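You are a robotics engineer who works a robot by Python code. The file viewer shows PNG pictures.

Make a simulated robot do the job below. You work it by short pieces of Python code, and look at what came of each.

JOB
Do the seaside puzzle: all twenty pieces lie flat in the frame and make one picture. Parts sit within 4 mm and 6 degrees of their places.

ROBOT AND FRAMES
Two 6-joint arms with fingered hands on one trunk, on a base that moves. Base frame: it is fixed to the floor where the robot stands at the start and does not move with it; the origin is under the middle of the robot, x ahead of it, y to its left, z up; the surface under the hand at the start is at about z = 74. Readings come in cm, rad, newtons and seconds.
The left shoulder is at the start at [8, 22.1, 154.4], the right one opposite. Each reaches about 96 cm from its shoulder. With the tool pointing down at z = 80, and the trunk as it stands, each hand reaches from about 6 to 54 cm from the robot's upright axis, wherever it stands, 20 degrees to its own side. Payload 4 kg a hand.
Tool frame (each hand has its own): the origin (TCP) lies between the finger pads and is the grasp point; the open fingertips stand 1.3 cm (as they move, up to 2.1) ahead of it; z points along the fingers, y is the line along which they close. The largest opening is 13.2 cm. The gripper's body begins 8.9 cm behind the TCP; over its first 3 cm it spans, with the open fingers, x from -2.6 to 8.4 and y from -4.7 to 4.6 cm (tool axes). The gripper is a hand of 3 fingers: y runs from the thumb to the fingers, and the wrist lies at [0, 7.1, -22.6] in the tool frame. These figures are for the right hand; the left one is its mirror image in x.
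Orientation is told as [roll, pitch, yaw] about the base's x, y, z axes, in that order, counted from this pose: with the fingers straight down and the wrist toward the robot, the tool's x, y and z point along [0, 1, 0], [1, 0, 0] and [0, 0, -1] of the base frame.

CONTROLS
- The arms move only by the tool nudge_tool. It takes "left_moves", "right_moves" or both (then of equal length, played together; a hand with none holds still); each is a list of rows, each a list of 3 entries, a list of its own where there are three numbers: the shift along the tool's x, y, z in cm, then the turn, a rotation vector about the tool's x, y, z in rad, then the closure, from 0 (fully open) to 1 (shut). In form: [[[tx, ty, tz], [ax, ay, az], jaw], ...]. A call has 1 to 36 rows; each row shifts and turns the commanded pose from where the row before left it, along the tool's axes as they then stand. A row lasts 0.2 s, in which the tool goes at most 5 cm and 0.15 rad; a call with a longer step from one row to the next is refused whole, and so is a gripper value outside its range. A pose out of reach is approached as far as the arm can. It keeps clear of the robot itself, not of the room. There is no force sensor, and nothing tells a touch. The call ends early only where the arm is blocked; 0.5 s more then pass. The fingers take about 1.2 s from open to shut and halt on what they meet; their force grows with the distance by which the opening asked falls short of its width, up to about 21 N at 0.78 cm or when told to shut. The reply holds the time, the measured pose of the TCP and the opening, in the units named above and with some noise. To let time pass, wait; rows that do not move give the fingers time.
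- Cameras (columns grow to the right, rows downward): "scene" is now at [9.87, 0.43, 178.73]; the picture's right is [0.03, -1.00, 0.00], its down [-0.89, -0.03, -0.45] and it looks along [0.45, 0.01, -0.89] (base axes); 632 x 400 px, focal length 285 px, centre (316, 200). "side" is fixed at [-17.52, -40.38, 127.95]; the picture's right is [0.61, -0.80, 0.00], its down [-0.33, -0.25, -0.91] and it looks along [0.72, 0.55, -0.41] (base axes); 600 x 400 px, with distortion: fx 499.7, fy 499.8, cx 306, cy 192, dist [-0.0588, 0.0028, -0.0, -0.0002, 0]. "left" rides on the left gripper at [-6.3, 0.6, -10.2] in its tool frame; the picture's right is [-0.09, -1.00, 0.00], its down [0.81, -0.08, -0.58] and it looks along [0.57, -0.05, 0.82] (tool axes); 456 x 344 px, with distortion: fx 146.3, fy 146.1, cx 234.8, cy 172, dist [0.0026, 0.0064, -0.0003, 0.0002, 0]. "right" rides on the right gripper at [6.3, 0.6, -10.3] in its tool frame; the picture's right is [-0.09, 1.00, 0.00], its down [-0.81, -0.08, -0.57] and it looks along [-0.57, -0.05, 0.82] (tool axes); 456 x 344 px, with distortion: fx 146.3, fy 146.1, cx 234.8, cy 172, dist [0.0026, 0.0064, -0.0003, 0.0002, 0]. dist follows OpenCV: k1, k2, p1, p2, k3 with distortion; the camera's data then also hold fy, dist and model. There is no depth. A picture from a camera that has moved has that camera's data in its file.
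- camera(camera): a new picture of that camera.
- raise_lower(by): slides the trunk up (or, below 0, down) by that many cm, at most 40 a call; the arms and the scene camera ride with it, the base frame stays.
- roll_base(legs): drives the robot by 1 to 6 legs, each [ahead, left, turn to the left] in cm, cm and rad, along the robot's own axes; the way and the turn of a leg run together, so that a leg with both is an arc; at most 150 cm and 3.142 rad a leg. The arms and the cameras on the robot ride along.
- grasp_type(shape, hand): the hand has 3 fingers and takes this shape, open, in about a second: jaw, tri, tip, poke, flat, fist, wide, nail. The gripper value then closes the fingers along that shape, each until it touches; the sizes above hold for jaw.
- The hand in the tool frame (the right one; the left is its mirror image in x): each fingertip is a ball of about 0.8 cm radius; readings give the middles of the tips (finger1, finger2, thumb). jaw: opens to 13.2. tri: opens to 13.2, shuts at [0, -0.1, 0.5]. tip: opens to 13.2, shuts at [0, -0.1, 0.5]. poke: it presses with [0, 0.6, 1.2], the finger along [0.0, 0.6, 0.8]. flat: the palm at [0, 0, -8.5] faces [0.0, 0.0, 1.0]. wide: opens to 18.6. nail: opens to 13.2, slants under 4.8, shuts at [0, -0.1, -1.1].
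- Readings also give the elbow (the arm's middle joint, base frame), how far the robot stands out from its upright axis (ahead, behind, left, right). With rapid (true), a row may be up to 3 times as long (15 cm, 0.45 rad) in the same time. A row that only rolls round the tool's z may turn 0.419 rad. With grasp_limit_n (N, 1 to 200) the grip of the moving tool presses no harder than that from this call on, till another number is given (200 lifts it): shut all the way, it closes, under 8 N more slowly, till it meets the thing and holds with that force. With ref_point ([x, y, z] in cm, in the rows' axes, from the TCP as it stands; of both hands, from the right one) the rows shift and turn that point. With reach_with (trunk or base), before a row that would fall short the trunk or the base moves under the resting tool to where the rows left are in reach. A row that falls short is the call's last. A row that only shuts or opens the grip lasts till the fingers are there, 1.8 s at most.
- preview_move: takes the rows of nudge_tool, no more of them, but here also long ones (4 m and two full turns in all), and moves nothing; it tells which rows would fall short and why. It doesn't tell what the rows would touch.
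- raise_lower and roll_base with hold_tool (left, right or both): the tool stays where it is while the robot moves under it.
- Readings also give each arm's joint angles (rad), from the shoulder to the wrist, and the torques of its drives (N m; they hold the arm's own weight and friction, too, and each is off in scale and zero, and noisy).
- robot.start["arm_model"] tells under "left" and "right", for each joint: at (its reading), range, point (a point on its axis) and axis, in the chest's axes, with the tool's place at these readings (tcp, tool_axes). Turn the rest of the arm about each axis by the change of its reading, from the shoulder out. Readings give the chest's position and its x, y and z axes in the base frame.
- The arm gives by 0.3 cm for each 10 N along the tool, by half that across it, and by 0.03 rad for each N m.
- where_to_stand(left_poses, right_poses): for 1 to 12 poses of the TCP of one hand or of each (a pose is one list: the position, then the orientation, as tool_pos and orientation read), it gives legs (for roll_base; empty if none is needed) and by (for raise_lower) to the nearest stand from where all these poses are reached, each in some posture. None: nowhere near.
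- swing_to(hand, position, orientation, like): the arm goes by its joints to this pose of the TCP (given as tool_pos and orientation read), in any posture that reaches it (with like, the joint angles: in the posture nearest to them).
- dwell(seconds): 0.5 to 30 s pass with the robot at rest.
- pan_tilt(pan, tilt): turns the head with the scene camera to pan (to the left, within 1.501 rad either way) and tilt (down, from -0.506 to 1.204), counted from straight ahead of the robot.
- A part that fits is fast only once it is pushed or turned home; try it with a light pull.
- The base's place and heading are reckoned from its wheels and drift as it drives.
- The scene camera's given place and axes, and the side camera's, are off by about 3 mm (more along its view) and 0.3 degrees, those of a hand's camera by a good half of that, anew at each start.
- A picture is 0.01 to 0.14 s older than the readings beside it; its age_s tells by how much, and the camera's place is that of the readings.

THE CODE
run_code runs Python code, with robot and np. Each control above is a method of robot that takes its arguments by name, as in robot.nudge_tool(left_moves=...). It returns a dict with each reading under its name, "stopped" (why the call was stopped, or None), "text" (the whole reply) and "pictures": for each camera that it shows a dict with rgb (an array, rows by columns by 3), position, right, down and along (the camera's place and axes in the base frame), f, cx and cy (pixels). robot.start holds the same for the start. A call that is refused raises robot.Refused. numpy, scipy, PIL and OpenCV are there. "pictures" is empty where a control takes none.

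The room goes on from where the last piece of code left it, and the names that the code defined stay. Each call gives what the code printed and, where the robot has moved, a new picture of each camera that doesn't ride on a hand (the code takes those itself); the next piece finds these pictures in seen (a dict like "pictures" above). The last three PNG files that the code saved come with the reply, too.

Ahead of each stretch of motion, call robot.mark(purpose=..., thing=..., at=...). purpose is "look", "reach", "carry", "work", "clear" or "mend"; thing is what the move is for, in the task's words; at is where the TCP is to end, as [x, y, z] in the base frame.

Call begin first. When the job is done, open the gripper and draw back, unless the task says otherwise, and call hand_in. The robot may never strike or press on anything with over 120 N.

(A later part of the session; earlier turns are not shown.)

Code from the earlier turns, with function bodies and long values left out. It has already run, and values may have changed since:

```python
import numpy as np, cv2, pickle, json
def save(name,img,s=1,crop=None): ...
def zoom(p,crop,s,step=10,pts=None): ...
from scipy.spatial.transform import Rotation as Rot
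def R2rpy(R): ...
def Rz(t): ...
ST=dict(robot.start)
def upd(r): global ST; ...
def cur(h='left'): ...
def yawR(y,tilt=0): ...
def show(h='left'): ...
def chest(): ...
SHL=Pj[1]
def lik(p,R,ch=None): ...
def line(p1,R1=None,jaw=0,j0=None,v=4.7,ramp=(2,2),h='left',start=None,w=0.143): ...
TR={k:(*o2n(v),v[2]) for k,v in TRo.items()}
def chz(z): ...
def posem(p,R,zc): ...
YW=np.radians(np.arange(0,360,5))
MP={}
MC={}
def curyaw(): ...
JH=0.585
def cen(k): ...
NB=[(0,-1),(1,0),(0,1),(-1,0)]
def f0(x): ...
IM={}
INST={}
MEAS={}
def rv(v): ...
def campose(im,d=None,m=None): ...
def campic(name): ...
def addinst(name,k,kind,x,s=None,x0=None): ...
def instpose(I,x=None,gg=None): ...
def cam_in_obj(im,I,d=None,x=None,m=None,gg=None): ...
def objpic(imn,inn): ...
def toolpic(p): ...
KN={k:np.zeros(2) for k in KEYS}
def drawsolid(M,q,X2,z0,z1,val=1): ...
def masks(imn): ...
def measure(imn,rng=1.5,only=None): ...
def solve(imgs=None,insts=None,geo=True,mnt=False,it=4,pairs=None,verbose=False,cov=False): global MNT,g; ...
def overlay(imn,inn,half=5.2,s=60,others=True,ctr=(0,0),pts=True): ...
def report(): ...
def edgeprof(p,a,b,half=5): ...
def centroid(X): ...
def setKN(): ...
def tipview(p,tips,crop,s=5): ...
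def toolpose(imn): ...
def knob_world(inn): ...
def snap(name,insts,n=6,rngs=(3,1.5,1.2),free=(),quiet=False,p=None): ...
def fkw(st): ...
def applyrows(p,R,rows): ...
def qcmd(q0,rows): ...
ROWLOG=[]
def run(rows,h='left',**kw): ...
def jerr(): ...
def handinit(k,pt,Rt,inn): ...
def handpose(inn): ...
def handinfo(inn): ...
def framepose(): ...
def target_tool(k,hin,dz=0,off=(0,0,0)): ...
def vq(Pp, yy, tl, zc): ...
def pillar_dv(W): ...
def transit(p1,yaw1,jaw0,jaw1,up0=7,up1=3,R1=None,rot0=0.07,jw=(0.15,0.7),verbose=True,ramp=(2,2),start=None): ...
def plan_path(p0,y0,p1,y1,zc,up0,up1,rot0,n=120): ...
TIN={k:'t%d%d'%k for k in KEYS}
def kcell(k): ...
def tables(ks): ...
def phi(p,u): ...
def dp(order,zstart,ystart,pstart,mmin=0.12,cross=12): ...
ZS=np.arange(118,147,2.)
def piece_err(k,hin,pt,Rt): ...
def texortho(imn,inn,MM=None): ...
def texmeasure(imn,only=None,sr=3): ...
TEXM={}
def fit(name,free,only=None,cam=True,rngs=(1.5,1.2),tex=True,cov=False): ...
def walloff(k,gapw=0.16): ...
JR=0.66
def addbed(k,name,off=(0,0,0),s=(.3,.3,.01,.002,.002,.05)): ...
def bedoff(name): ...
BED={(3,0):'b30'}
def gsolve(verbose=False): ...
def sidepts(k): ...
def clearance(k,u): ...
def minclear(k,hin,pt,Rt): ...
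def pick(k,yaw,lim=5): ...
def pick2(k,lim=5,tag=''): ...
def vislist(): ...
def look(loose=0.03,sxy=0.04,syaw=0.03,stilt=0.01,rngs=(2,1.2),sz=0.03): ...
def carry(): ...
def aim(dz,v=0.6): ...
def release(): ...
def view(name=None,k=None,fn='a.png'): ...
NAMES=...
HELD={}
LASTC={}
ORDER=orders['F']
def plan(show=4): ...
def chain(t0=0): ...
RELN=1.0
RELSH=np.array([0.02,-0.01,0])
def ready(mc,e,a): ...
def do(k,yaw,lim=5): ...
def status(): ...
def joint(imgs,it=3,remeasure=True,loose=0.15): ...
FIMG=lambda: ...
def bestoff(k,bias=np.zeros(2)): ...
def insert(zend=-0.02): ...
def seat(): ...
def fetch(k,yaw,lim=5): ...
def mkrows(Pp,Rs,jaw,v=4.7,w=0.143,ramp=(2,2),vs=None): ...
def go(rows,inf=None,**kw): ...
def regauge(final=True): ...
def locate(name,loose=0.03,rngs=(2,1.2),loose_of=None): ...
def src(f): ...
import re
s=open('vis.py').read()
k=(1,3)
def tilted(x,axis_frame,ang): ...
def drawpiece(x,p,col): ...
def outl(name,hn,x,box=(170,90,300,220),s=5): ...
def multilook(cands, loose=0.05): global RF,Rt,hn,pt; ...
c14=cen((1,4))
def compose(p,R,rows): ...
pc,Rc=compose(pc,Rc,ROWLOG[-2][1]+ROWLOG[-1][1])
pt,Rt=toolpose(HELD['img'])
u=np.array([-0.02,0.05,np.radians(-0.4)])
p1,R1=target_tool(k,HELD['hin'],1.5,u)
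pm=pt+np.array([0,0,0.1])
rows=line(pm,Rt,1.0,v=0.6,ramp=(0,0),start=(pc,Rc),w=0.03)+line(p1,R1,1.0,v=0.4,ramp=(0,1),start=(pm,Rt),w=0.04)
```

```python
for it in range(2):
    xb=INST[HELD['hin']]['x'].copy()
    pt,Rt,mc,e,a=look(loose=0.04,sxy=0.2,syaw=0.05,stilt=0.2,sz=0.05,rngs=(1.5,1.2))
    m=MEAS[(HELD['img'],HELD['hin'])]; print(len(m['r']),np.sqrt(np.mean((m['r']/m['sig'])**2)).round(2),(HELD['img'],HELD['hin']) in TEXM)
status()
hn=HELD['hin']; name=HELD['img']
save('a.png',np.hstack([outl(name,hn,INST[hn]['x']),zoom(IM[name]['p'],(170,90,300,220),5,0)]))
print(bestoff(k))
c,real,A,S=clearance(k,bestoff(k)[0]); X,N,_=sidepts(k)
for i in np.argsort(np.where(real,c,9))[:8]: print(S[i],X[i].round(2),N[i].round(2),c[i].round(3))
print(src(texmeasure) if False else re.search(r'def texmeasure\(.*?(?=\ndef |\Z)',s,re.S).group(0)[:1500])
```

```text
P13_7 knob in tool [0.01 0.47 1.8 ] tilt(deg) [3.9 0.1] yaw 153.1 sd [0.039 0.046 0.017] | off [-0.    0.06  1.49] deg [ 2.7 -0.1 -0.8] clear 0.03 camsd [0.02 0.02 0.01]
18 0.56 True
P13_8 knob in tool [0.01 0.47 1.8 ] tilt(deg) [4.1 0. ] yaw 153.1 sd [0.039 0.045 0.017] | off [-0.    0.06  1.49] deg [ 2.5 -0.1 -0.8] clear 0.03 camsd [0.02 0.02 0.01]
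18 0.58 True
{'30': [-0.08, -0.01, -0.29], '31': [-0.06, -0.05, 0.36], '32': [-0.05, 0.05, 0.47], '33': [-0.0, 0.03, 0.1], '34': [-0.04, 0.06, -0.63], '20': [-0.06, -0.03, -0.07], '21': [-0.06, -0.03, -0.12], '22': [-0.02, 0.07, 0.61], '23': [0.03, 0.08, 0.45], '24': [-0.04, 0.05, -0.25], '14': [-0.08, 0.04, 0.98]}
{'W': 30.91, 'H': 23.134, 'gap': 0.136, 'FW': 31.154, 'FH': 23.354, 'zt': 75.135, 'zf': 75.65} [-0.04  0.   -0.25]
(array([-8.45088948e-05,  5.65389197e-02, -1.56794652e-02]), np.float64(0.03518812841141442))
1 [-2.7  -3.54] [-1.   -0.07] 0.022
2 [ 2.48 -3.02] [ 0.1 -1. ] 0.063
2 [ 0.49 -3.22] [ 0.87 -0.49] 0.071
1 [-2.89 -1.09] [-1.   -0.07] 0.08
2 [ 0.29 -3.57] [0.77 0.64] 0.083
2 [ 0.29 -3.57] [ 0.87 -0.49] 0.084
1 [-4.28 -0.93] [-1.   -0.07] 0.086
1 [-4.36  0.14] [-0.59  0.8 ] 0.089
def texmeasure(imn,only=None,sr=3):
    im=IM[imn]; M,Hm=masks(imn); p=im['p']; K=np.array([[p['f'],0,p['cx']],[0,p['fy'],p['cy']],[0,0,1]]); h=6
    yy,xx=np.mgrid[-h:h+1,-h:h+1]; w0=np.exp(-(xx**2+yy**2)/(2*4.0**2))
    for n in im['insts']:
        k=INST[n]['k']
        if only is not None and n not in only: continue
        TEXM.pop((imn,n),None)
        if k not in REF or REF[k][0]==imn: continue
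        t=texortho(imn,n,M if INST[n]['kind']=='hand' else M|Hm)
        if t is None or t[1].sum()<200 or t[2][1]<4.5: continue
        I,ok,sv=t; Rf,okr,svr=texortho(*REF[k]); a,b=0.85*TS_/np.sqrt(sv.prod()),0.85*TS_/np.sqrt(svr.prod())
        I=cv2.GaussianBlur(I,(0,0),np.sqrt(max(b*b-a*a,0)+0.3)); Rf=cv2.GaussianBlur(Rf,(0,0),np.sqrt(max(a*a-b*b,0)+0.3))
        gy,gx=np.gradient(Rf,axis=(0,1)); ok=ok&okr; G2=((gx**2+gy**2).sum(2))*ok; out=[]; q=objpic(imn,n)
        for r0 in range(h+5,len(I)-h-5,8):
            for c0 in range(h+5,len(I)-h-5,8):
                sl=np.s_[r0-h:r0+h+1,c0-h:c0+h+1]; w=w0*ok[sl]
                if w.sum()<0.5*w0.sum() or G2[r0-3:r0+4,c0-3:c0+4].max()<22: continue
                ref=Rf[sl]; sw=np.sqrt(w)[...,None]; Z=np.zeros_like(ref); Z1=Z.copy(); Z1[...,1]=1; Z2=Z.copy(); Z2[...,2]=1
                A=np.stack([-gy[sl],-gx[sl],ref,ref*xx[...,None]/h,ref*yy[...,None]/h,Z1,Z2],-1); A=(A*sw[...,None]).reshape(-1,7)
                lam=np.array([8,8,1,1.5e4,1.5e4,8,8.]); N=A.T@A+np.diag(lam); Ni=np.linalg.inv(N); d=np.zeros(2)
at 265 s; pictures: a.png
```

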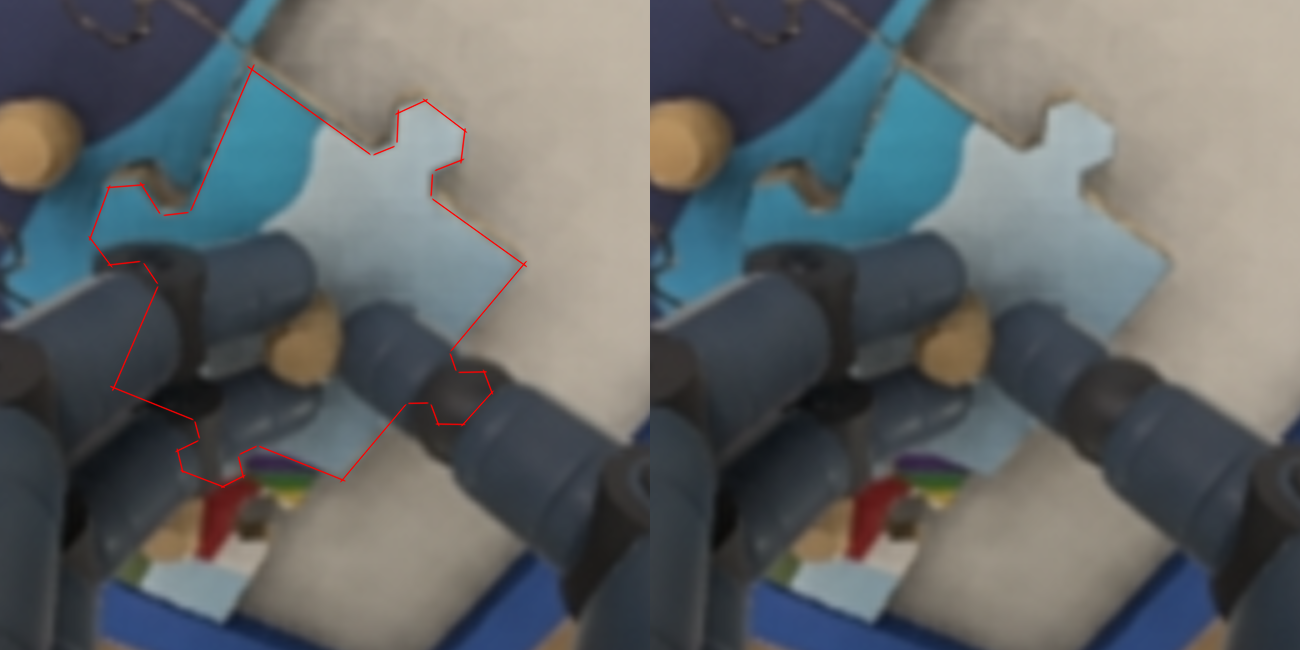

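```python
def target_tilt(k,hin,zc,u,tilt):
    RF,tF=framepose(); Rl=rv([np.radians(tilt[0]),np.radians(tilt[1]),0])@Rz(u[2]); sh=Rl@np.array([0,0,-0.7])
    tp=tF+RF@np.r_[cen(k)+np.array(u[:2])-sh[:2],zc]; Rp=RF@Rl
    Rh,th=handpose(hin); Rt=Rp@Rh.T; return tp-Rt@th,Rt
def bottom_err(k):
    pt,Rt=toolpose(HELD['img']); e,a=piece_err(k,HELD['hin'],pt,Rt); sh=rv(a)@np.array([0,0,-0.7])
    u=np.array([e[0]+sh[0],e[1]+sh[1],a[2]]); c,real,A,S=clearance(k,u); X,N,_=sidepts(k); z=e[2]+(rv(a)@np.c_[X,np.zeros(len(X))].T)[2]
    print('  bottom off',u[:2].round(2),'%.1f deg'%np.degrees(u[2]),'z %.2f'%e[2],{int(s_):('c %.2f'%c[S==s_].min(),'z %.2f..%.2f'%(z[S==s_].min(),z[S==s_].max())) for s_ in range(4) if real[S==s_].any()})
    return u,e,a
def tiltmove(zc,u,tilt,v=0.4,w=0.035):
    k=HELD['k']; pt,Rt=toolpose(HELD['img']); p1,R1=target_tilt(k,HELD['hin'],zc,u,tilt); assert posem(p1,R1,ST['chest position'][2])[0]>0.03
    run(line(p1,R1,1.0,v=v,ramp=(1,1),start=(pt,Rt),w=w))
robot.mark(purpose='carry',thing=NAMES[k]+' piece into its place, near edge first',at=[91.6,40.3,77.6])
U1=np.array([0.04,0.07,np.radians(-0.4)]); TL=(-1.5,-5)
tiltmove(1.36,U1,TL)
pt,Rt,mc,e,a=look(loose=0.02,sxy=0.03,syaw=0.015,stilt=0.02); bottom_err(k);
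```

```text
P13_9 knob in tool [0.01 0.47 1.8 ] tilt(deg) [4.1 0.1] yaw 153.0 sd [0.021 0.022 0.009] | off [-0.02  0.11  1.43] deg [-1.3 -5.1 -0.4] clear 0.02 camsd [0.02 0.02 0.01]
  bottom off [0.04 0.09] -0.4 deg z 1.43 {1: ('c 0.10', 'z 1.05..1.28'), 2: ('c -0.00', 'z 1.28..1.72')}
at 267 s; pictures: scene, side
```

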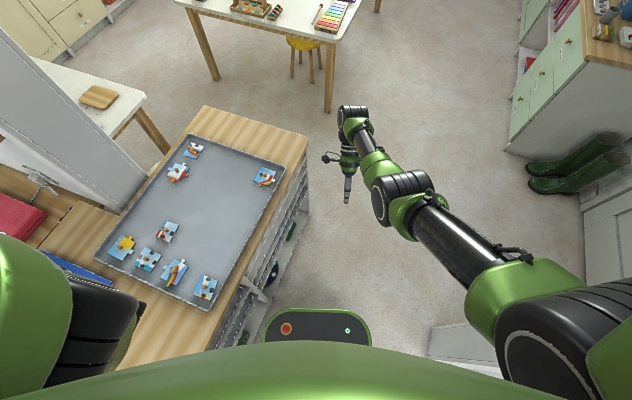

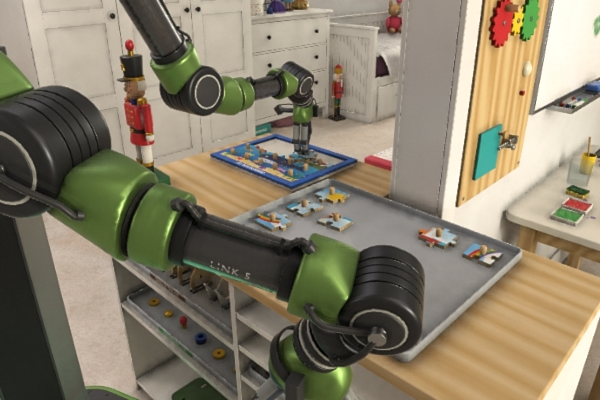

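```python
tiltmove(0.95,np.array([0.01,0.08,np.radians(-0.5)]),TL,v=0.25)
pt,Rt,mc,e,a=look(loose=0.025,sxy=0.04,syaw=0.02,stilt=0.06); bottom_err(k); print(ST['left_joint torques'],ST['left_fingertips']); status()
```

```text
P13_10 knob in tool [0.   0.47 1.8 ] tilt(deg) [3.9 0.3] yaw 153.0 sd [0.024 0.026 0.01 ] | off [-0.04  0.06  0.92] deg [-1.1 -5.2 -0.3] clear 0.04 camsd [0.02 0.02 0.01]
  bottom off [0.02 0.04] -0.3 deg z 0.92 {1: ('c 0.07', 'z 0.52..0.74'), 2: ('c 0.02', 'z 0.74..1.20')}
[-0.07, 15.15, -0.14, 7.39, -0.31, 0.57, 0.05] [[-1.17, 1.12, 0.51], [1.07, 0.8, 0.51], [0.02, -1.02, 0.41]]
{'30': [-0.08, -0.01, -0.29], '31': [-0.06, -0.05, 0.36], '32': [-0.05, 0.05, 0.47], '33': [-0.0, 0.04, 0.12], '34': [-0.04, 0.07, -0.62], '20': [-0.06, -0.03, -0.07], '21': [-0.06, -0.03, -0.12], '22': [-0.03, 0.07, 0.67], '23': [0.03, 0.08, 0.55], '24': [-0.04, 0.05, -0.29], '14': [-0.08, 0.04, 0.96]}
{'W': 30.91, 'H': 23.134, 'gap': 0.136, 'FW': 31.154, 'FH': 23.354, 'zt': 75.135, 'zf': 75.65} [-0.04  0.   -0.25]
at 268 s; pictures: scene, side
```

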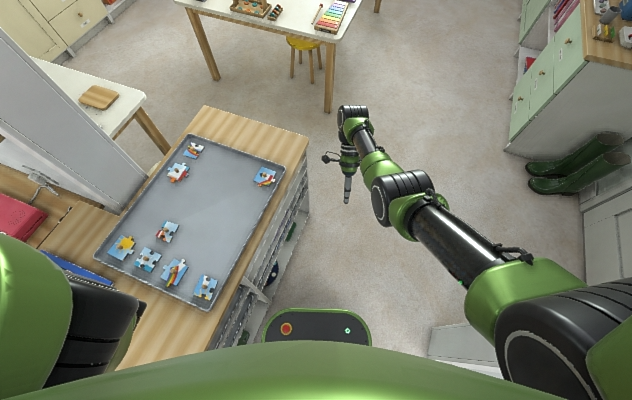

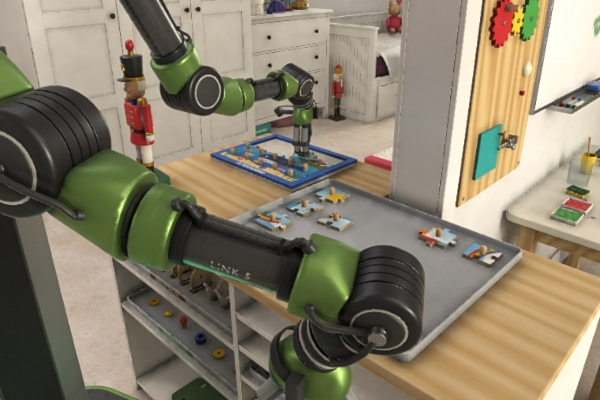

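```python
def finish(u2,zend=-0.02,uend=None):
    k=HELD['k']; pt,Rt=toolpose(HELD['img']); e,a=piece_err(k,HELD['hin'],pt,Rt); tl=np.degrees(a[:2]); uend=u2 if uend is None else uend
    W=[(e[2]+0.02,u2,tl,0.6),(e[2],u2,tl,1),(e[2]-0.2,u2,tl*0.85,1),(e[2]*0.42,(u2+uend)/2,tl*0.5,1),(e[2]*0.12,uend,tl*0.17,1),(zend,uend,tl*0,1)]
    rows=[]; p,R=pt,Rt
    for z,u,t,f in W:
        p1,R1=target_tilt(k,HELD['hin'],z,u,t); d=R.T@(p1-p)*f; w=Rot.from_matrix(R.T@R1).as_rotvec()*f
        rows.append([d.round(4).tolist(),w.round(5).tolist(),1.0]); p,R=p+R@d,R@rv(w)
    h0=INST[HELD['hin']]['x'].copy(); run(rows)
    pt,Rt,mc,e,a=look(loose=0.035,sxy=0.08,syaw=0.03,stilt=0.12,sz=0.1); dh=INST[HELD['hin']]['x']-h0
    print('in-hand change',dh[:3].round(2),np.degrees(dh[3:]).round(1),'tips',ST['left_fingertips'],'torques',ST['left_joint torques'][1:4:2])
    return e,a,dh
e,a,dh=finish(np.array([-0.07,0.08,np.radians(-0.8)]),uend=np.array([-0.04,0.05,np.radians(-0.4)])); bottom_err(k); status()
hn=HELD['hin']; name=HELD['img']
save('a.png',np.hstack([outl(name,hn,INST[hn]['x']),zoom(IM[name]['p'],(170,90,300,220),5,0)]))
```

```text
P13_11 knob in tool [-0.    0.47  1.8 ] tilt(deg) [4.  0.6] yaw 153.2 sd [0.031 0.036 0.013] | off [-0.07  0.05 -0.03] deg [-0.2 -0.4 -0.6] clear 0.07 camsd [0.02 0.02 0.01]
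in-hand change [-0.01 -0.01  0.  ] [0.1 0.3 0.2] tips [[-1.17, 1.12, 0.51], [1.22, 0.69, 0.5], [0.02, -1.02, 0.41]] torques [16.76, 7.46]
  bottom off [-0.07  0.05] -0.6 deg z -0.03 {1: ('c 0.07', 'z -0.06..-0.03'), 2: ('c 0.08', 'z -0.03..-0.00')}
{'30': [-0.08, -0.01, -0.29], '31': [-0.06, -0.05, 0.36], '32': [-0.04, 0.05, 0.53], '33': [-0.02, 0.04, 0.14], '34': [-0.03, 0.06, -0.61], '20': [-0.06, -0.03, -0.07], '21': [-0.06, -0.03, -0.12], '22': [-0.02, 0.07, 0.57], '23': [-0.06, 0.07, 0.38], '24': [-0.04, 0.05, -0.29], '14': [-0.1, 0.04, 0.77]}
{'W': 30.91, 'H': 23.134, 'gap': 0.136, 'FW': 31.154, 'FH': 23.354, 'zt': 75.135, 'zf': 75.65} [-0.04  0.   -0.25]
at 269 s; pictures: scene, side, a.png
```

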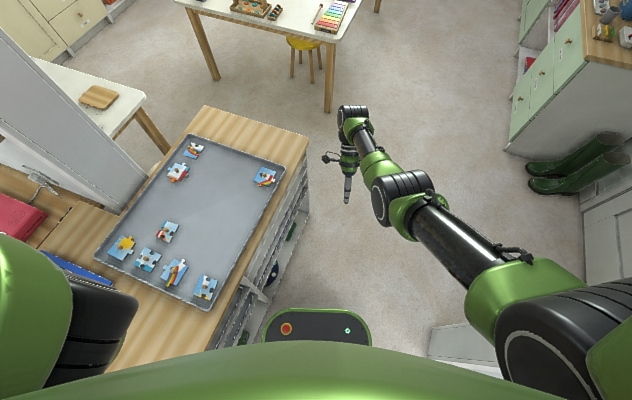

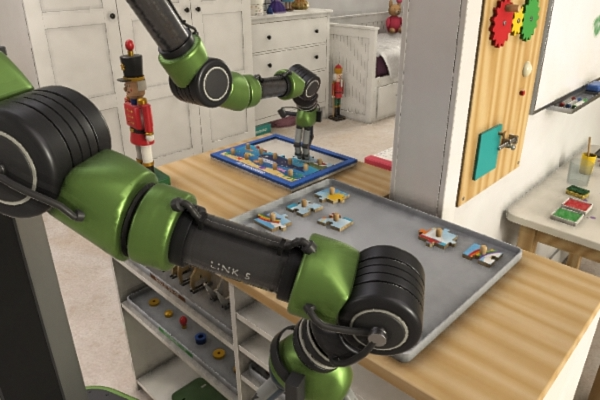

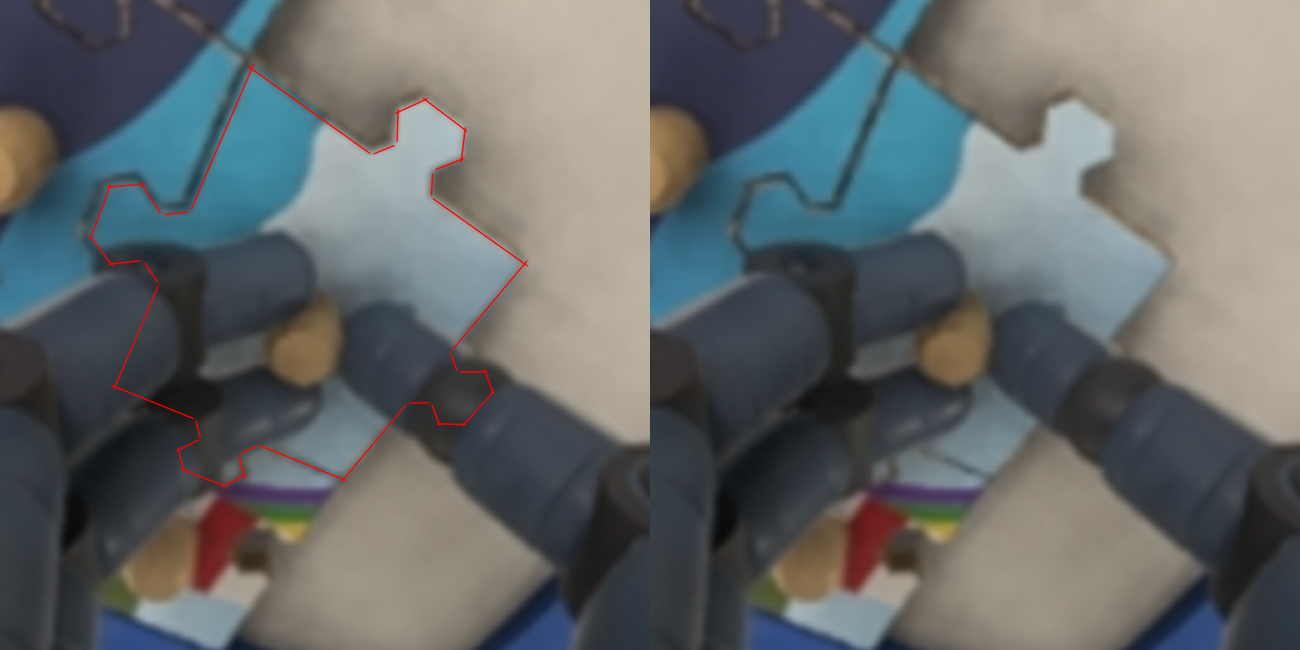

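```python
release(); gsolve(); regauge(); status(); view(); PL=plan(9)
for kk in [(1,2),(0,4),(0,3)]: print(kk,bestoff(kk))
```

```text
laid (1, 3) [-0.07  0.14  0.18] sd [0.014 0.019 0.004] release shift (tool) [-0.08 -0.04] moved: {}
{'30': [-0.08, -0.0, -0.24], '31': [-0.06, -0.04, 0.39], '32': [-0.06, 0.05, 0.42], '33': [-0.02, 0.04, 0.18], '34': [-0.03, 0.07, -0.62], '20': [-0.06, -0.04, -0.01], '21': [-0.06, -0.03, -0.11], '22': [-0.03, 0.08, 0.48], '23': [-0.05, 0.07, 0.57], '24': [-0.05, 0.05, -0.26], '14': [-0.1, 0.07, 0.55], '13': [-0.07, 0.15, 0.18]}
{'W': 30.911, 'H': 23.133, 'gap': 0.137, 'FW': 31.164, 'FH': 23.366, 'zt': 75.139, 'zf': 75.65} [-0.04  0.   -0.25]
   ((1, 2), -175, 138, -87, 128, 0.55, 0.27)
   ((1, 1), -145, 128, -145, 128, 0.24, 0.34)
   ((1, 0), 70, 128, -113, 128, 0.18, 0.3)
   ((0, 0), -150, 128, -146, 128, 0.25, 0.19)
   ((0, 1), -150, 132, -155, 132, 0.16, 0.22)
   ((0, 2), 80, 132, -98, 120, 0.24, 0.31)
   ((0, 3), -185, 120, 83, 120, 0.23, 0.16)
   ((0, 4), 75, 124, 78, 124, 0.13, 0.13)
(1, 2) (array([-0.02942432,  0.09305938, -0.01231932]), np.float64(0.05496906353386549))
(0, 4) (array([-0.05543143,  0.03118377, -0.01444988]), np.float64(0.09150341413457838))
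(0, 3) (array([-0.03131723,  0.0634676 , -0.01735608]), np.float64(0.05607191861982369))
at 270 s; pictures: scene, side, a.png
```

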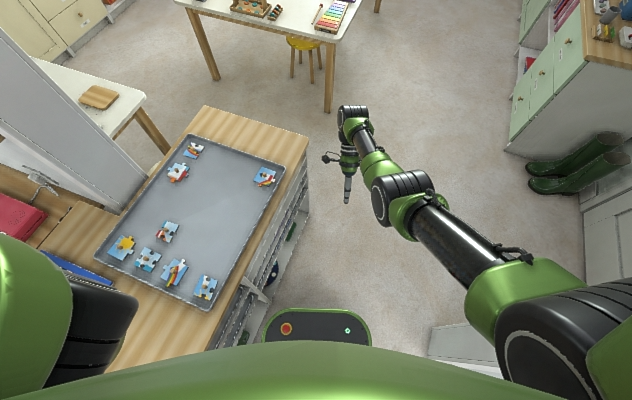

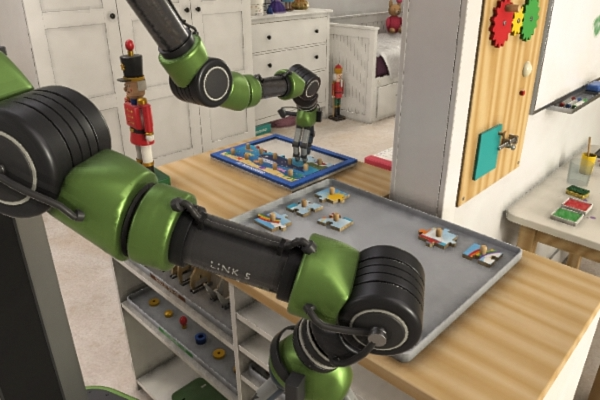

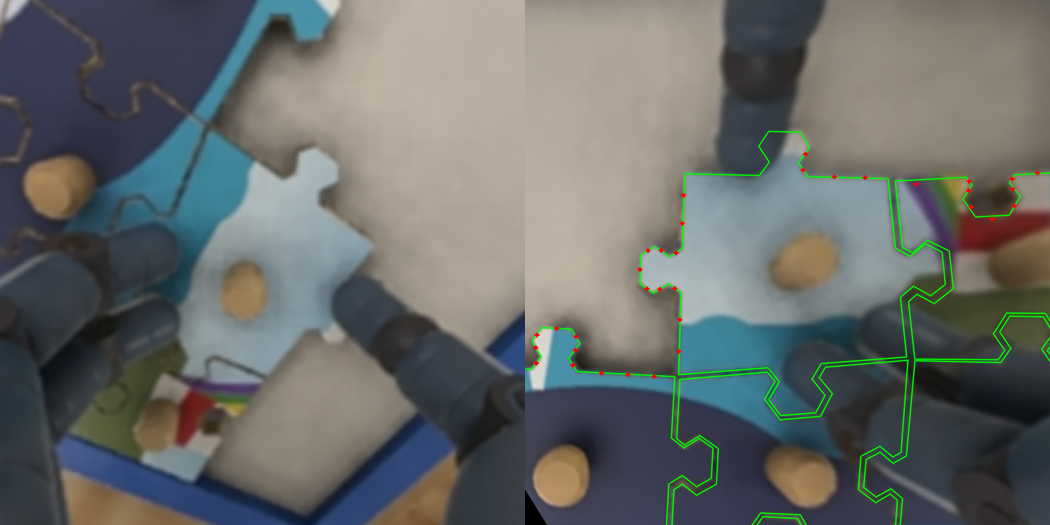

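```python
rest=[k_ for k_ in ORDER if k_ not in BED]; tables(rest)
print('z     ',' '.join('%5d'%z for z in ZS))
for k_ in rest:
    M=np.minimum(MP[k_],MC[k_]); print(k_,' '.join('%5.2f'%m for m in M.max(0)),' tray',np.round(TR[k_],0),'cell',kcell(k_).round(1))
    print('   yaw',' '.join('%5d'%np.degrees(YW[i]) for i in M.argmax(0)))
print(chest()[0]+chest()[1]@SHL)
```

```text
z        118   120   122   124   126   128   130   132   134   136   138   140   142   144   146
(1, 2) -0.27 -0.19 -0.10 -0.01  0.08  0.17  0.27  0.37  0.44  0.44  0.44  0.39  0.28  0.17  0.05  tray [66. 23. 88.] cell [92.2 46.4]
   yaw    65    70    75    80    85   195   185   125   125   125   125   119   115   110   105
(1, 1)  0.11  0.19  0.24  0.24  0.27  0.25  0.24  0.24  0.25  0.25  0.23  0.17  0.05 -1.00 -1.00  tray [71. -9. -1.] cell [93.4 52.5]
   yaw   160   160   170   170   215   215   170   170   175   175   165   160   160     0     0
(1, 0) -0.21 -0.13 -0.06  0.03  0.11  0.20  0.27  0.25  0.21  0.17  0.12  0.05 -0.04 -1.00 -1.00  tray [ 65.  13. 177.] cell [94.3 58.5]
   yaw    50    55    59    65    70    75    75    70    59    55    45    35    14     0     0
(0, 0) -0.12 -0.04  0.03  0.10  0.17  0.19  0.12  0.04 -0.05 -1.00 -1.00 -1.00 -1.00 -1.00 -1.00  tray [76. 21.  3.] cell [99.8 57.5]
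   yaw   245   239   235   230   220   205   180   200   195     0     0     0     0     0     0
(0, 1) -0.23 -0.15 -0.07 -0.02  0.02  0.07  0.11  0.16  0.12  0.03 -1.00 -1.00 -1.00 -1.00 -1.00  tray [46. 27. -5.] cell [99.  51.4]
   yaw   100   195   205   205   205   205   210   210   205   185     0     0     0     0     0
(0, 2) -0.33 -0.23 -0.13 -0.02  0.07  0.08  0.06  0.03  0.00 -0.02 -0.06 -0.19 -1.00 -1.00 -1.00  tray [ 57.  25. 181.] cell [98.  45.3]
   yaw    59   110   105    95    80    75    70    65    55    50    40    20     0     0     0
(0, 3)  0.19  0.19  0.15  0.09  0.02 -0.06 -1.00 -1.00 -1.00 -1.00 -1.00 -1.00 -1.00 -1.00 -1.00  tray [ 69. -19. -92.] cell [96.9 39.3]
   yaw   185   180   175   175   175   175     0     0     0     0     0     0     0     0     0
(0, 4)  0.01  0.03  0.10  0.18  0.27  0.35  0.43  0.45  0.38  0.30  0.21  0.12  0.01 -1.00 -1.00  tray [ 40. -14.   2.] cell [95.9 33.3]
   yaw   180   160   155   155   150   145   140   140   145   150   185   160   165     0     0
[ 31.56489463  40.15261253 138.1833804 ]
at 270 s; pictures: none, as the robot has not moved
```

```python
ZP={k_:(130,130) for k_ in rest}; ZP[(0,2)]=(130,120); ZP[(0,3)]=(120,120)
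def plan(show=8,mmin=0.1):
    rest=[k for k in ORDER if k not in BED]; tables(rest)
    for k in rest:
        MP[k][:,ZS!=ZP[k][0]]=-1; MC[k][:,ZS!=ZP[k][1]]=-1
    p,Rc=cur(); b=dp(rest,ST['chest position'][2],curyaw(),p[:2],mmin=mmin)
    print('cost %.1f'%b[0])
    for t in b[4][:show]: print('  ',t)
    return b[4]
PL=plan()
def why(p,yaw,zc,tilt=0):
    R=rv([0,np.radians(tilt),0])@yawR(np.radians(yaw)); ch=chz(zc); s=lik(p,R,ch)
    if s is None: return None
    q,E,W=s; S=ch[0]+ch[1]@SHL
    return dict(q=q.round(2).tolist(),dd=round(np.linalg.norm(W-S),1),Ez=round(E[2],1),m=round(posem(p,R,zc)[0],2))
for t in PL:
    k_=t[0]; print(k_,'pick',why([*TR[k_][:2],77.1],t[1],t[2]),why([*TR[k_][:2],81.3],t[1],t[2])['m']); print('      place',why([*kcell(k_),77.4],t[3],t[4]),why([*kcell(k_),80.5],t[3],t[4])['m'],'hook',why([*kcell(k_),78.6],t[3],t[4],-5)['m'])
```

```text
cost 512.5
   ((1, 2), -185, 130, -97, 130, 0.27, 0.4)
   ((1, 1), -150, 130, -151, 130, 0.22, 0.24)
   ((1, 0), 75, 130, -108, 130, 0.27, 0.29)
   ((0, 0), -155, 130, -152, 130, 0.34, 0.11)
   ((0, 1), -150, 130, -155, 130, 0.11, 0.21)
   ((0, 2), 85, 130, -94, 120, 0.24, 0.25)
   ((0, 3), -185, 120, 83, 120, 0.24, 0.15)
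   ((0, 4), -170, 130, -168, 130, 0.15, 0.26)
(1, 2) pick {'q': [0.84, -0.13, 0.0, 2.03, -0.3, -1.26, -2.69], 'dd': np.float64(44.4), 'Ez': np.float64(92.3), 'm': np.float64(0.27)} 0.27
      place {'q': [1.37, 0.64, 0.0, 0.97, -0.69, -1.54, -1.68], 'dd': np.float64(66.9), 'Ez': np.float64(102.2), 'm': np.float64(0.46)} 0.4 hook 0.48
(1, 1) pick {'q': [0.38, 0.75, 0.0, 0.78, -0.7, -1.51, -1.57], 'dd': np.float64(69.3), 'Ez': np.float64(105.1), 'm': np.float64(0.22)} 0.4
      place {'q': [1.54, 0.52, 0.0, 1.18, -0.25, -1.04, -2.74], 'dd': np.float64(63.9), 'Ez': np.float64(99.4), 'm': np.float64(0.26)} 0.24 hook 0.27
(1, 0) pick {'q': [0.85, 0.08, 0.0, 1.8, 0.67, -1.64, 1.97], 'dd': np.float64(50.6), 'Ez': np.float64(92.9), 'm': np.float64(0.3)} 0.27
      place {'q': [1.57, 0.72, 0.0, 0.84, -0.63, -1.24, -1.96], 'dd': np.float64(68.6), 'Ez': np.float64(104.3), 'm': np.float64(0.29)} 0.3 hook 0.29
(0, 0) pick {'q': [0.86, 0.17, 0.0, 1.68, -0.56, -1.43, -2.23], 'dd': np.float64(53.5), 'Ez': np.float64(93.7), 'm': np.float64(0.34)} 0.35
      place {'q': [1.6, 0.82, 0.0, 0.65, -0.23, -0.81, -2.77], 'dd': np.float64(70.3), 'Ez': np.float64(107.1), 'm': np.float64(0.12)} 0.2 hook 0.21
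(0, 1) pick {'q': [0.26, -0.53, 0.0, 2.32, -0.72, -1.79, -1.66], 'dd': np.float64(35.6), 'Ez': np.float64(95.7), 'm': np.float64(0.21)} 0.11
      place {'q': [1.51, 0.71, 0.0, 0.84, -0.25, -0.9, -2.75], 'dd': np.float64(68.5), 'Ez': np.float64(104.2), 'm': np.float64(0.25)} 0.22 hook 0.25
(0, 2) pick {'q': [1.06, -0.28, 0.0, 2.16, 0.68, -1.66, 1.94], 'dd': np.float64(40.6), 'Ez': np.float64(92.9), 'm': np.float64(0.3)} 0.24
      place {'q': [1.35, 0.89, 0.0, 0.81, -0.7, -1.64, -1.68], 'dd': np.float64(68.9), 'Ez': np.float64(99.4), 'm': np.float64(0.26)} 0.3 hook 0.35
(0, 3) pick {'q': [0.3, 0.89, 0.0, 0.79, -0.59, -1.31, -2.1], 'dd': np.float64(69.1), 'Ez': np.float64(99.5), 'm': np.float64(0.24)} 0.35
      place {'q': [1.47, 0.91, 0.0, 0.76, 0.7, -1.79, 1.47], 'dd': np.float64(69.4), 'Ez': np.float64(100.2), 'm': np.float64(0.21)} 0.15 hook 0.2
(0, 4) pick {'q': [-0.17, 0.48, 0.0, 1.23, -0.71, -1.77, -1.55], 'dd': np.float64(63.0), 'Ez': np.float64(98.6), 'm': np.float64(0.23)} 0.15
      place {'q': [1.24, 0.58, 0.0, 1.08, -0.26, -1.01, -2.72], 'dd': np.float64(65.4), 'Ez': np.float64(100.7), 'm': np.float64(0.28)} 0.25 hook 0.29
at 270 s; pictures: none, as the robot has not moved
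```

```python
def pick(k,yaw,lim=5,zt=None):
    nm='%d%d'%k; tin=TIN[k]; kw=knob_world(tin); dz=0 if zt is None else ST['chest position'][2]-zt
    robot.mark(purpose='reach',thing=NAMES[k]+' piece in the tray',at=[round(float(kw[0]),1),round(float(kw[1]),1),77.0])
    rows,inf=transit([kw[0],kw[1],81.4+max(dz,0)],np.radians(yaw),JR,JH,up0=7,up1=4 if dz<=0 else 0,jw=(0.3,0.8)); go(rows,inf)
    if dz>0: upd(robot.raise_lower(by=-round(dz,1))); show()
    return pick2(k,lim)
def sideoff(k,sides,others=0.15):
    # best offset with weight mainly on the given sides
    from scipy.optimize import minimize
    c0,real,A,S=clearance(k,np.zeros(3)); w=np.where(real,1,0.1)/np.bincount(S)[S]; m=np.isin(S,sides); c0=c0+np.where(m,0,others)
    f=lambda u:np.log((w*np.exp(-(c0-A@(u*[1,1,.3]))/0.04)).sum())
    u=minimize(f,np.zeros(3),method='Nelder-Mead',options=dict(initial_simplex=np.r_[np.zeros((1,3)),np.eye(3)*0.05],xatol=1e-3,fatol=1e-4)).x*[1,1,.3]
    c=clearance(k,u)[0]; return u,{int(s_):round(float(c[S==s_].min()),2) for s_ in range(4) if real[S==s_].any()}
k=(1,2)
for sd in ([1],[2],[1,2]): u,c=sideoff(k,sd,0.07); print(sd,u[:2].round(2),np.degrees(u[2]).round(1),c)
X,N,S=sidepts(k); print({int(s_):(X[S==s_].min(0).round(1).tolist(),X[S==s_].max(0).round(1).tolist()) for s_ in range(4)})
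hn=pick(k,-185,zt=130)
```

```text
[1] [-0.01  0.11] -0.3 {1: 0.11, 2: 0.06}
[2] [-0.05  0.14] -0.4 {1: 0.07, 2: 0.11}
[1, 2] [-0.03  0.13] -0.2 {1: 0.09, 2: 0.09}
{0: ([-2.8, 2.1], [3.2, 3.3]), 1: ([-3.2, -3.0], [-1.8, 3.2]), 2: ([-3.2, -3.2], [2.6, -2.0]), 3: ([1.7, -3.2], [3.2, 3.3])}
transit: 10 rows, yaw -163->-185, tilt 0.00 lead 0.00 bulge 0, margin 0.19, jump 0.04, pillar 14.0, z 82.7..89.6
t 274.6 left [66.22, 22.93, 81.33] [0.002, 0.004, 3.056] open 5.36 q [0.841, -0.11, 0.0, 2.136, -0.291, -1.382, -2.726] chest [8.54, 43.6, 130.06]
hover: knob in tool [-0.17 -0.01  6.35] n 43 med r 0.012 d [ 0.021 -0.092 -0.024 -0.    -0.    -0.001]
at knob [0.01 0.33 1.72] tilt [0.001 0.001]
grip 0.47 [[-1.25, 1.06, 0.47], [1.18, 1.02, 0.52], [0.03, -1.01, 0.36]]
held: knob in tool [-0.    0.44  1.72] tilt(deg) [-0.1 -0. ] yaw 88.1 [0.018 0.018 0.036 0.009 0.009 0.006]
at 278 s; pictures: scene, side
```

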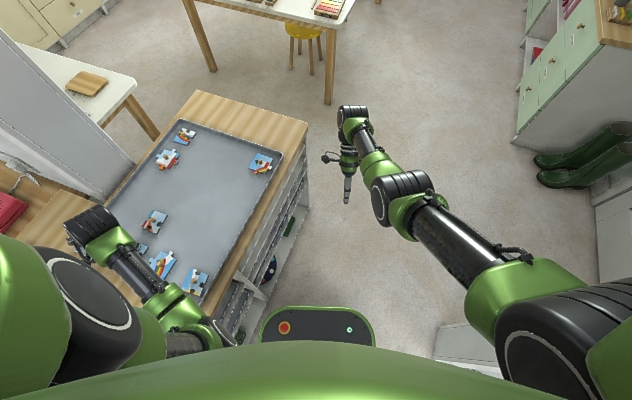

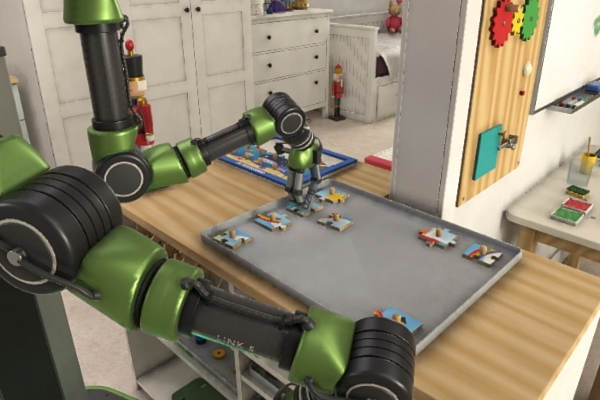

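```python
from scipy.optimize import minimize
def softopt(c0,A,w,T=0.04):
    f=lambda u:np.log((w*np.exp(-(c0-A@(u*[1,1,.3]))/T)).sum())
    return minimize(f,np.zeros(3),method='Nelder-Mead',options=dict(initial_simplex=np.r_[np.zeros((1,3)),np.eye(3)*0.05],xatol=1e-3,fatol=1e-4)).x*[1,1,.3]
def bestoff(k,bias=None):
    c0,real,A,S=clearance(k,np.zeros(3)); w=np.where(real,1,0.3)/np.bincount(S)[S]
    u=softopt(c0+np.where(real,0,0.1),A,w,0.03); return u,(c0-A@u)[real].min()
def endoff(k,Rt):
    c0,real,A,S=clearance(k,np.zeros(3)); w=1/np.bincount(S)[S]; c0=c0.copy(); RF,_=framepose()
    for s_ in range(4):
        nb=(k[0]+NB[s_][0],k[1]+NB[s_][1]); m=S==s_
        if nb in BED: c0[m]+=0.05
        elif nb in KN:
            o=[bedoff(BED[n2])[:2] for n2 in [(nb[0]+d[0],nb[1]+d[1]) for d in NB] if n2 in BED and n2!=k]
            if o: c0[m]+=A[m,:2]@np.mean(o,0)
            else: c0[m]+=0.04
    u=softopt(c0,A,w)
    if len(BED)<19: u[:2]-=(RF.T@Rt@RELSH)[:2]
    return u
print(RELSH,RELN); RELSH=np.array([-0.055,-0.02,0])
def insert(zend=-0.02):
    k=HELD['k']; pt,Rt=toolpose(HELD['img']); u,mc=bestoff(k); ue=endoff(k,Rt); HELD['u']=u
    e,a=piece_err(k,HELD['hin'],pt,Rt); z1=min(e[2]-0.05,1.05); print('entry',u[:2].round(2),'%.1f'%np.degrees(u[2]),'room %.2f'%mc,'end',ue[:2].round(2),'%.1f'%np.degrees(ue[2]))
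    pa,R1=target_tool(k,HELD['hin'],z1,u); d=Rt.T@(pa-pt); w=Rot.from_matrix(Rt.T@R1).as_rotvec(); lat=np.array([d[0],d[1],0])
    rows=[[(lat*0.7+[0,0,d[2]*0.35]).tolist(),(w*0.7).tolist(),1.0],[(lat*0.3+[0,0,d[2]*0.65]).tolist(),(w*0.3).tolist(),1.0]]; p,R=pa,R1
    for fz,fu in ((0.27,0),(0.6,0),(0.87,0.55),(1,1)):
        p1,R1=target_tool(k,HELD['hin'],z1+(zend-z1)*fz,u+(ue-u)*fu); rows.append([(R.T@(p1-p)).round(4).tolist(),Rot.from_matrix(R.T@R1).as_rotvec().round(5).tolist(),1.0]); p,R=p1,R1
    h0=INST[HELD['hin']]['x'].copy(); run(rows)
    pt,Rt,mc,e,a=look(loose=0.03,sxy=0.06,syaw=0.03,stilt=0.08,sz=0.1); dh=INST[HELD['hin']]['x']-h0
    print('in-hand change',dh[:3].round(2),np.degrees(dh[3:]).round(1),'tips',ST['left_fingertips'],'torques',ST['left_joint torques'][1:4:2])
    return e,a,dh
def seat():
    e,a,dh=insert()
    if e[2]<0.17 and np.abs(np.degrees(dh[3:5])).max()<2.5 and abs(dh[2])<0.15:
        release(); gsolve(); regauge(); return True
    print('NOT SEATED'); return False
def pics(k):
    nm=HELD['nm']; save('a.png',np.hstack([overlay('G%sa'%nm,TIN[k],s=40,others=False),zoom(IM[HELD['img']]['p'],(131,50,339,258),2,0),overlay(HELD['img'],'F',half=8,s=26,ctr=cen(k))]))
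pt,Rt,mc,e,a=carry()
assert abs(np.degrees(a[:2])).max()<2.5 and np.abs(e[:2]).max()<0.9 and abs(np.degrees(a[2]))<8,'odd pose'
aim(1.25); pt,Rt,mc,e,a=look(loose=0.015,sxy=0.02,syaw=0.012); print(bestoff(k),endoff(k,Rt),ready(mc,e,a)); status()
```

```text
[ 0.02 -0.01  0.  ] 1.0
transit: 15 rows, yaw -185->-97, tilt 0.00 lead 0.00 bulge 0, margin 0.27, jump 0.05, pillar 15.0, z 81.9..84.6
tips [[-1.17, 0.92, 0.52], [1.18, 1.02, 0.52], [-0.01, -0.99, 0.41]]
P12_1 knob in tool [0.01 0.45 1.72] tilt(deg) [-0.1  0.1] yaw 86.6 sd [0.023 0.016 0.006] | off [0.14 0.12 2.83] deg [ 0.2  0.3 -1.5] clear -0.06 camsd [0.02 0.02 0.01]
aim [-0.04  0.12] -0.1 deg room 0.09 dz 1.25
P12_2 knob in tool [0.01 0.45 1.72] tilt(deg) [-0.1  0.1] yaw 86.6 sd [0.016 0.013 0.005] | off [-0.07  0.08  1.28] deg [ 0.  -0.3 -0.4] clear 0.05 camsd [0.01 0.02 0.01]
(array([-0.03490219,  0.1180714 , -0.00203287]), np.float64(0.08782535429440137)) [ 0.00340078  0.01885561 -0.00321943] True
{'30': [-0.07, -0.02, -0.36], '31': [-0.04, -0.05, 0.35], '32': [-0.04, 0.05, 0.4], '33': [-0.03, 0.04, 0.17], '34': [-0.03, 0.07, -0.62], '20': [-0.07, -0.03, -0.08], '21': [-0.05, -0.02, 0.09], '22': [-0.02, 0.06, 0.31], '23': [-0.06, 0.06, 0.54], '24': [-0.04, 0.07, -0.13], '14': [-0.1, 0.06, 0.39], '13': [-0.07, 0.14, 0.16]}
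{'W': 30.913, 'H': 23.136, 'gap': 0.136, 'FW': 31.164, 'FH': 23.365, 'zt': 75.138, 'zf': 75.649} [-0.04  0.   -0.25]
at 283 s; pictures: scene, side
```

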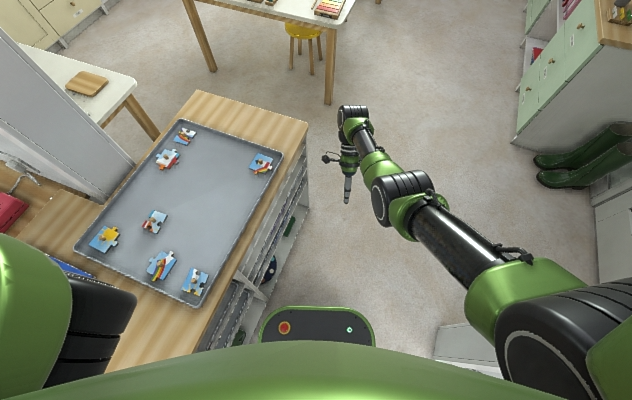

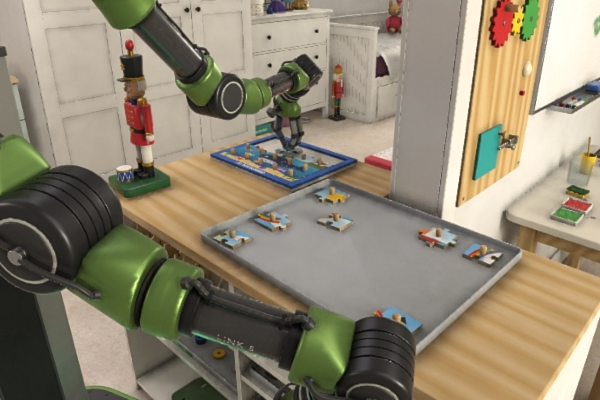

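```python
RELSH=np.array([-0.04,-0.02,0])
ok=seat(); pics(k); status(); PL=plan(3); print(bestoff((1,1)))
```

```text
entry [-0.03  0.12] -0.1 room 0.09 end [-0.01  0.02] -0.2
P12_3 knob in tool [0.01 0.46 1.72] tilt(deg) [-0.5  0.3] yaw 86.4 sd [0.03  0.042 0.017] | off [-0.02 -0.01 -0.02] deg [ 0.   0.8 -0.2] clear 0.02 camsd [0.01 0.02 0.01]
in-hand change [ 0. -0. -0.] [-0.4  0.1 -0.1] tips [[-1.17, 0.92, 0.52], [1.18, 1.02, 0.52], [-0.01, -0.99, 0.41]] torques [18.51, 7.18]
laid (1, 2) [-0.1   0.11  1.25] sd [0.014 0.018 0.005] release shift (tool) [-0.07 -0.12] moved: {'b13': [0.0, -0.04, -0.1]}
{'30': [-0.06, -0.03, -0.72], '31': [-0.03, -0.05, 0.3], '32': [-0.03, 0.05, 0.28], '33': [-0.01, 0.04, 0.23], '34': [-0.01, 0.07, -0.6], '20': [-0.05, -0.03, -0.07], '21': [-0.04, -0.01, 0.09], '22': [-0.05, 0.06, 0.59], '23': [-0.04, 0.07, 0.74], '24': [-0.03, 0.09, 0.06], '14': [-0.09, 0.09, 0.22], '13': [-0.07, 0.08, 0.03], '12': [-0.09, 0.11, 1.24]}
{'W': 30.92, 'H': 23.141, 'gap': 0.136, 'FW': 31.148, 'FH': 23.35, 'zt': 75.131, 'zf': 75.662} [-0.04  0.   -0.25]
cost 472.2
   ((1, 1), -150, 130, -151, 130, 0.21, 0.25)
   ((1, 0), 75, 130, -108, 130, 0.27, 0.3)
   ((0, 0), -155, 130, -152, 130, 0.34, 0.13)
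(array([-0.08862327,  0.08057869,  0.00436556]), np.float64(0.041104453828831974))
at 286 s; pictures: scene, side, a.png
```

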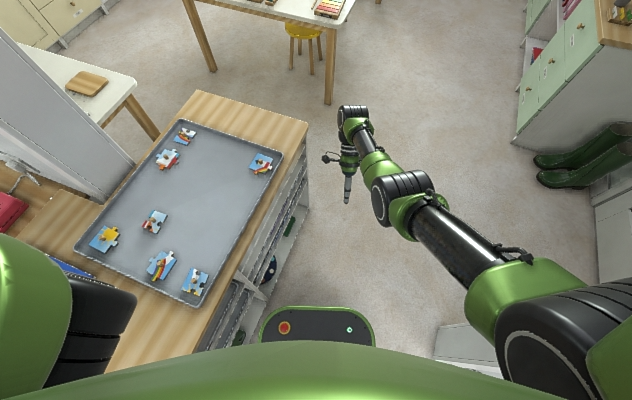

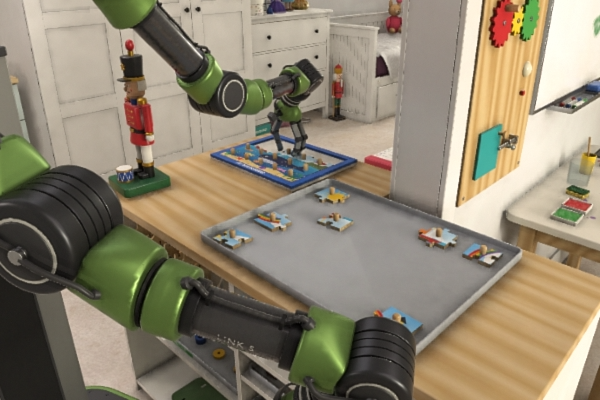

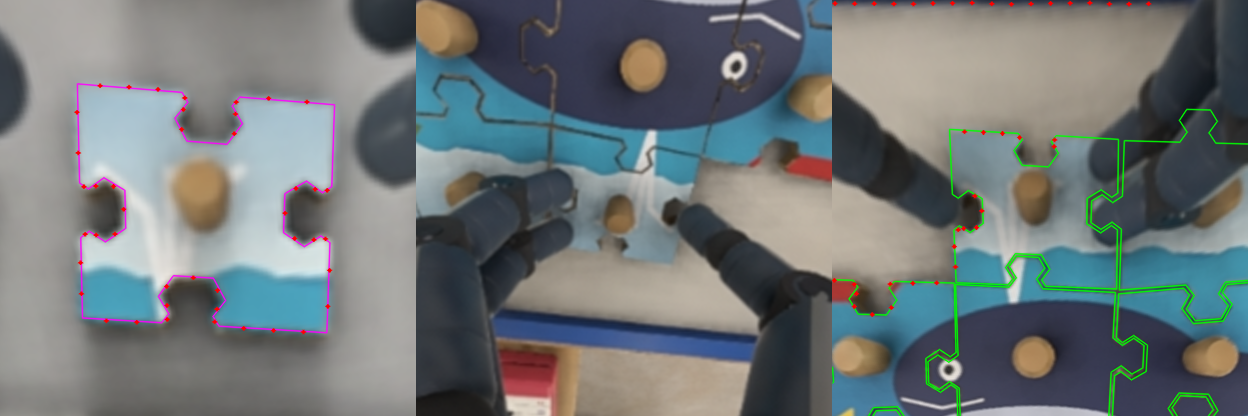

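```python
def carry(tilt=(0,0),u=None,zt=None):
    k=HELD['k']; u=bestoff(k)[0] if u is None else u; p1,R1=target_tilt(k,HELD['hin'],2.9+0.05*np.hypot(*tilt),u,tilt); dz=0 if zt is None else ST['chest position'][2]-zt
    robot.mark(purpose='carry',thing=NAMES[k]+' piece to its place in the frame',at=(p1-[0,0,2.9]).round(1).tolist())
    rows,inf=transit(p1+[0,0,dz],R2rpy(R1)[2],1,1,up0=7.5,up1=5 if dz==0 else 0,R1=R1,ramp=(3,2)); go(rows,inf); print('tips',ST['left_fingertips'])
    assert ST['left_opening']>0.05,'piece lost'
    if dz>0: upd(robot.raise_lower(by=-round(dz,1))); show()
    return look()
def hookplan(k,first,tilt,slack=0.1):
    c0,real,A,S=clearance(k,np.zeros(3)); X,N,_=sidepts(k); w=np.where(real,1,0.3)/np.bincount(S)[S]
    dzs=(rv([np.radians(tilt[0]),np.radians(tilt[1]),0])@np.c_[X,np.zeros(len(X))].T)[2]
    isw=np.array([(k[0]+NB[s_][0],k[1]+NB[s_][1]) not in KN for s_ in S]); f=(S==first); sec=real&~f&~isw
    u1=softopt(c0+np.where(f|isw,0,np.where(sec,slack,0.2)),A,w,0.03)
    u2=softopt(c0+np.where(sec|isw,0,np.where(f,0.09,0.2)),A,w,0.03)
    c1=c0-A@u1; c2=c0-A@u2; crit=sec&(c1<0.08)
    zc0=1.03-dzs[real&~isw].min(); zc1=0.97-(dzs[crit].min() if crit.any() else 0)
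    print('hook: u1',u1[:2].round(2),'%.1f'%np.degrees(u1[2]),'c first %.2f sec %.2f'%(c1[f].min(),c1[sec].min()),'| u2',u2[:2].round(2),'%.1f'%np.degrees(u2[2]),'c first %.2f sec %.2f'%(c2[f].min(),c2[sec].min()),'| zc0 %.2f zc1 %.2f'%(zc0,zc1),'first side z %.2f..%.2f'%(zc1+dzs[f].min(),zc1+dzs[f].max()),'crit',X[crit].round(1).tolist()[::2])
    return u1,u2,zc0,zc1
k=(1,1); TL=(-1.5,-5); hookplan(k,1,TL); hookplan(k,1,(-3,-5)); hookplan(k,2,(5,2))
X,N,S=sidepts(k); print({int(s_):(X[S==s_].min(0).round(1).tolist(),X[S==s_].max(0).round(1).tolist()) for s_ in range(4)})
```

```text
hook: u1 [-0.05  0.04] 0.2 c first 0.10 sec -0.01 | u2 [-0.13  0.11] 0.3 c first 0.00 sec 0.08 | zc0 1.40 zc1 0.96 first side z 0.59..0.79 crit [[-0.7, -2.8], [0.4, -4.0], [0.7, -3.5], [0.6, -2.8], [3.2, -2.8]]
hook: u1 [-0.05  0.04] 0.2 c first 0.10 sec -0.01 | u2 [-0.13  0.11] 0.3 c first 0.00 sec 0.08 | zc0 1.44 zc1 0.88 first side z 0.47..0.79 crit [[-0.7, -2.8], [0.4, -4.0], [0.7, -3.5], [0.6, -2.8], [3.2, -2.8]]
hook: u1 [-0.13  0.12] 0.3 c first 0.09 sec -0.00 | u2 [-0.05  0.05] 0.3 c first -0.01 sec 0.09 | zc0 1.39 zc1 1.12 first side z 0.77..0.97 crit [[-2.6, 3.5], [-2.7, 1.0], [-3.5, 1.1], [-4.0, 0.8], [-2.7, -0.5]]
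{0: ([-2.6, 3.0], [2.9, 4.7]), 1: ([-4.0, -2.9], [-2.6, 3.5]), 2: ([-2.8, -4.0], [3.2, -2.8]), 3: ([2.9, -2.8], [4.3, 3.0])}
at 286 s; pictures: none, as the robot has not moved
```

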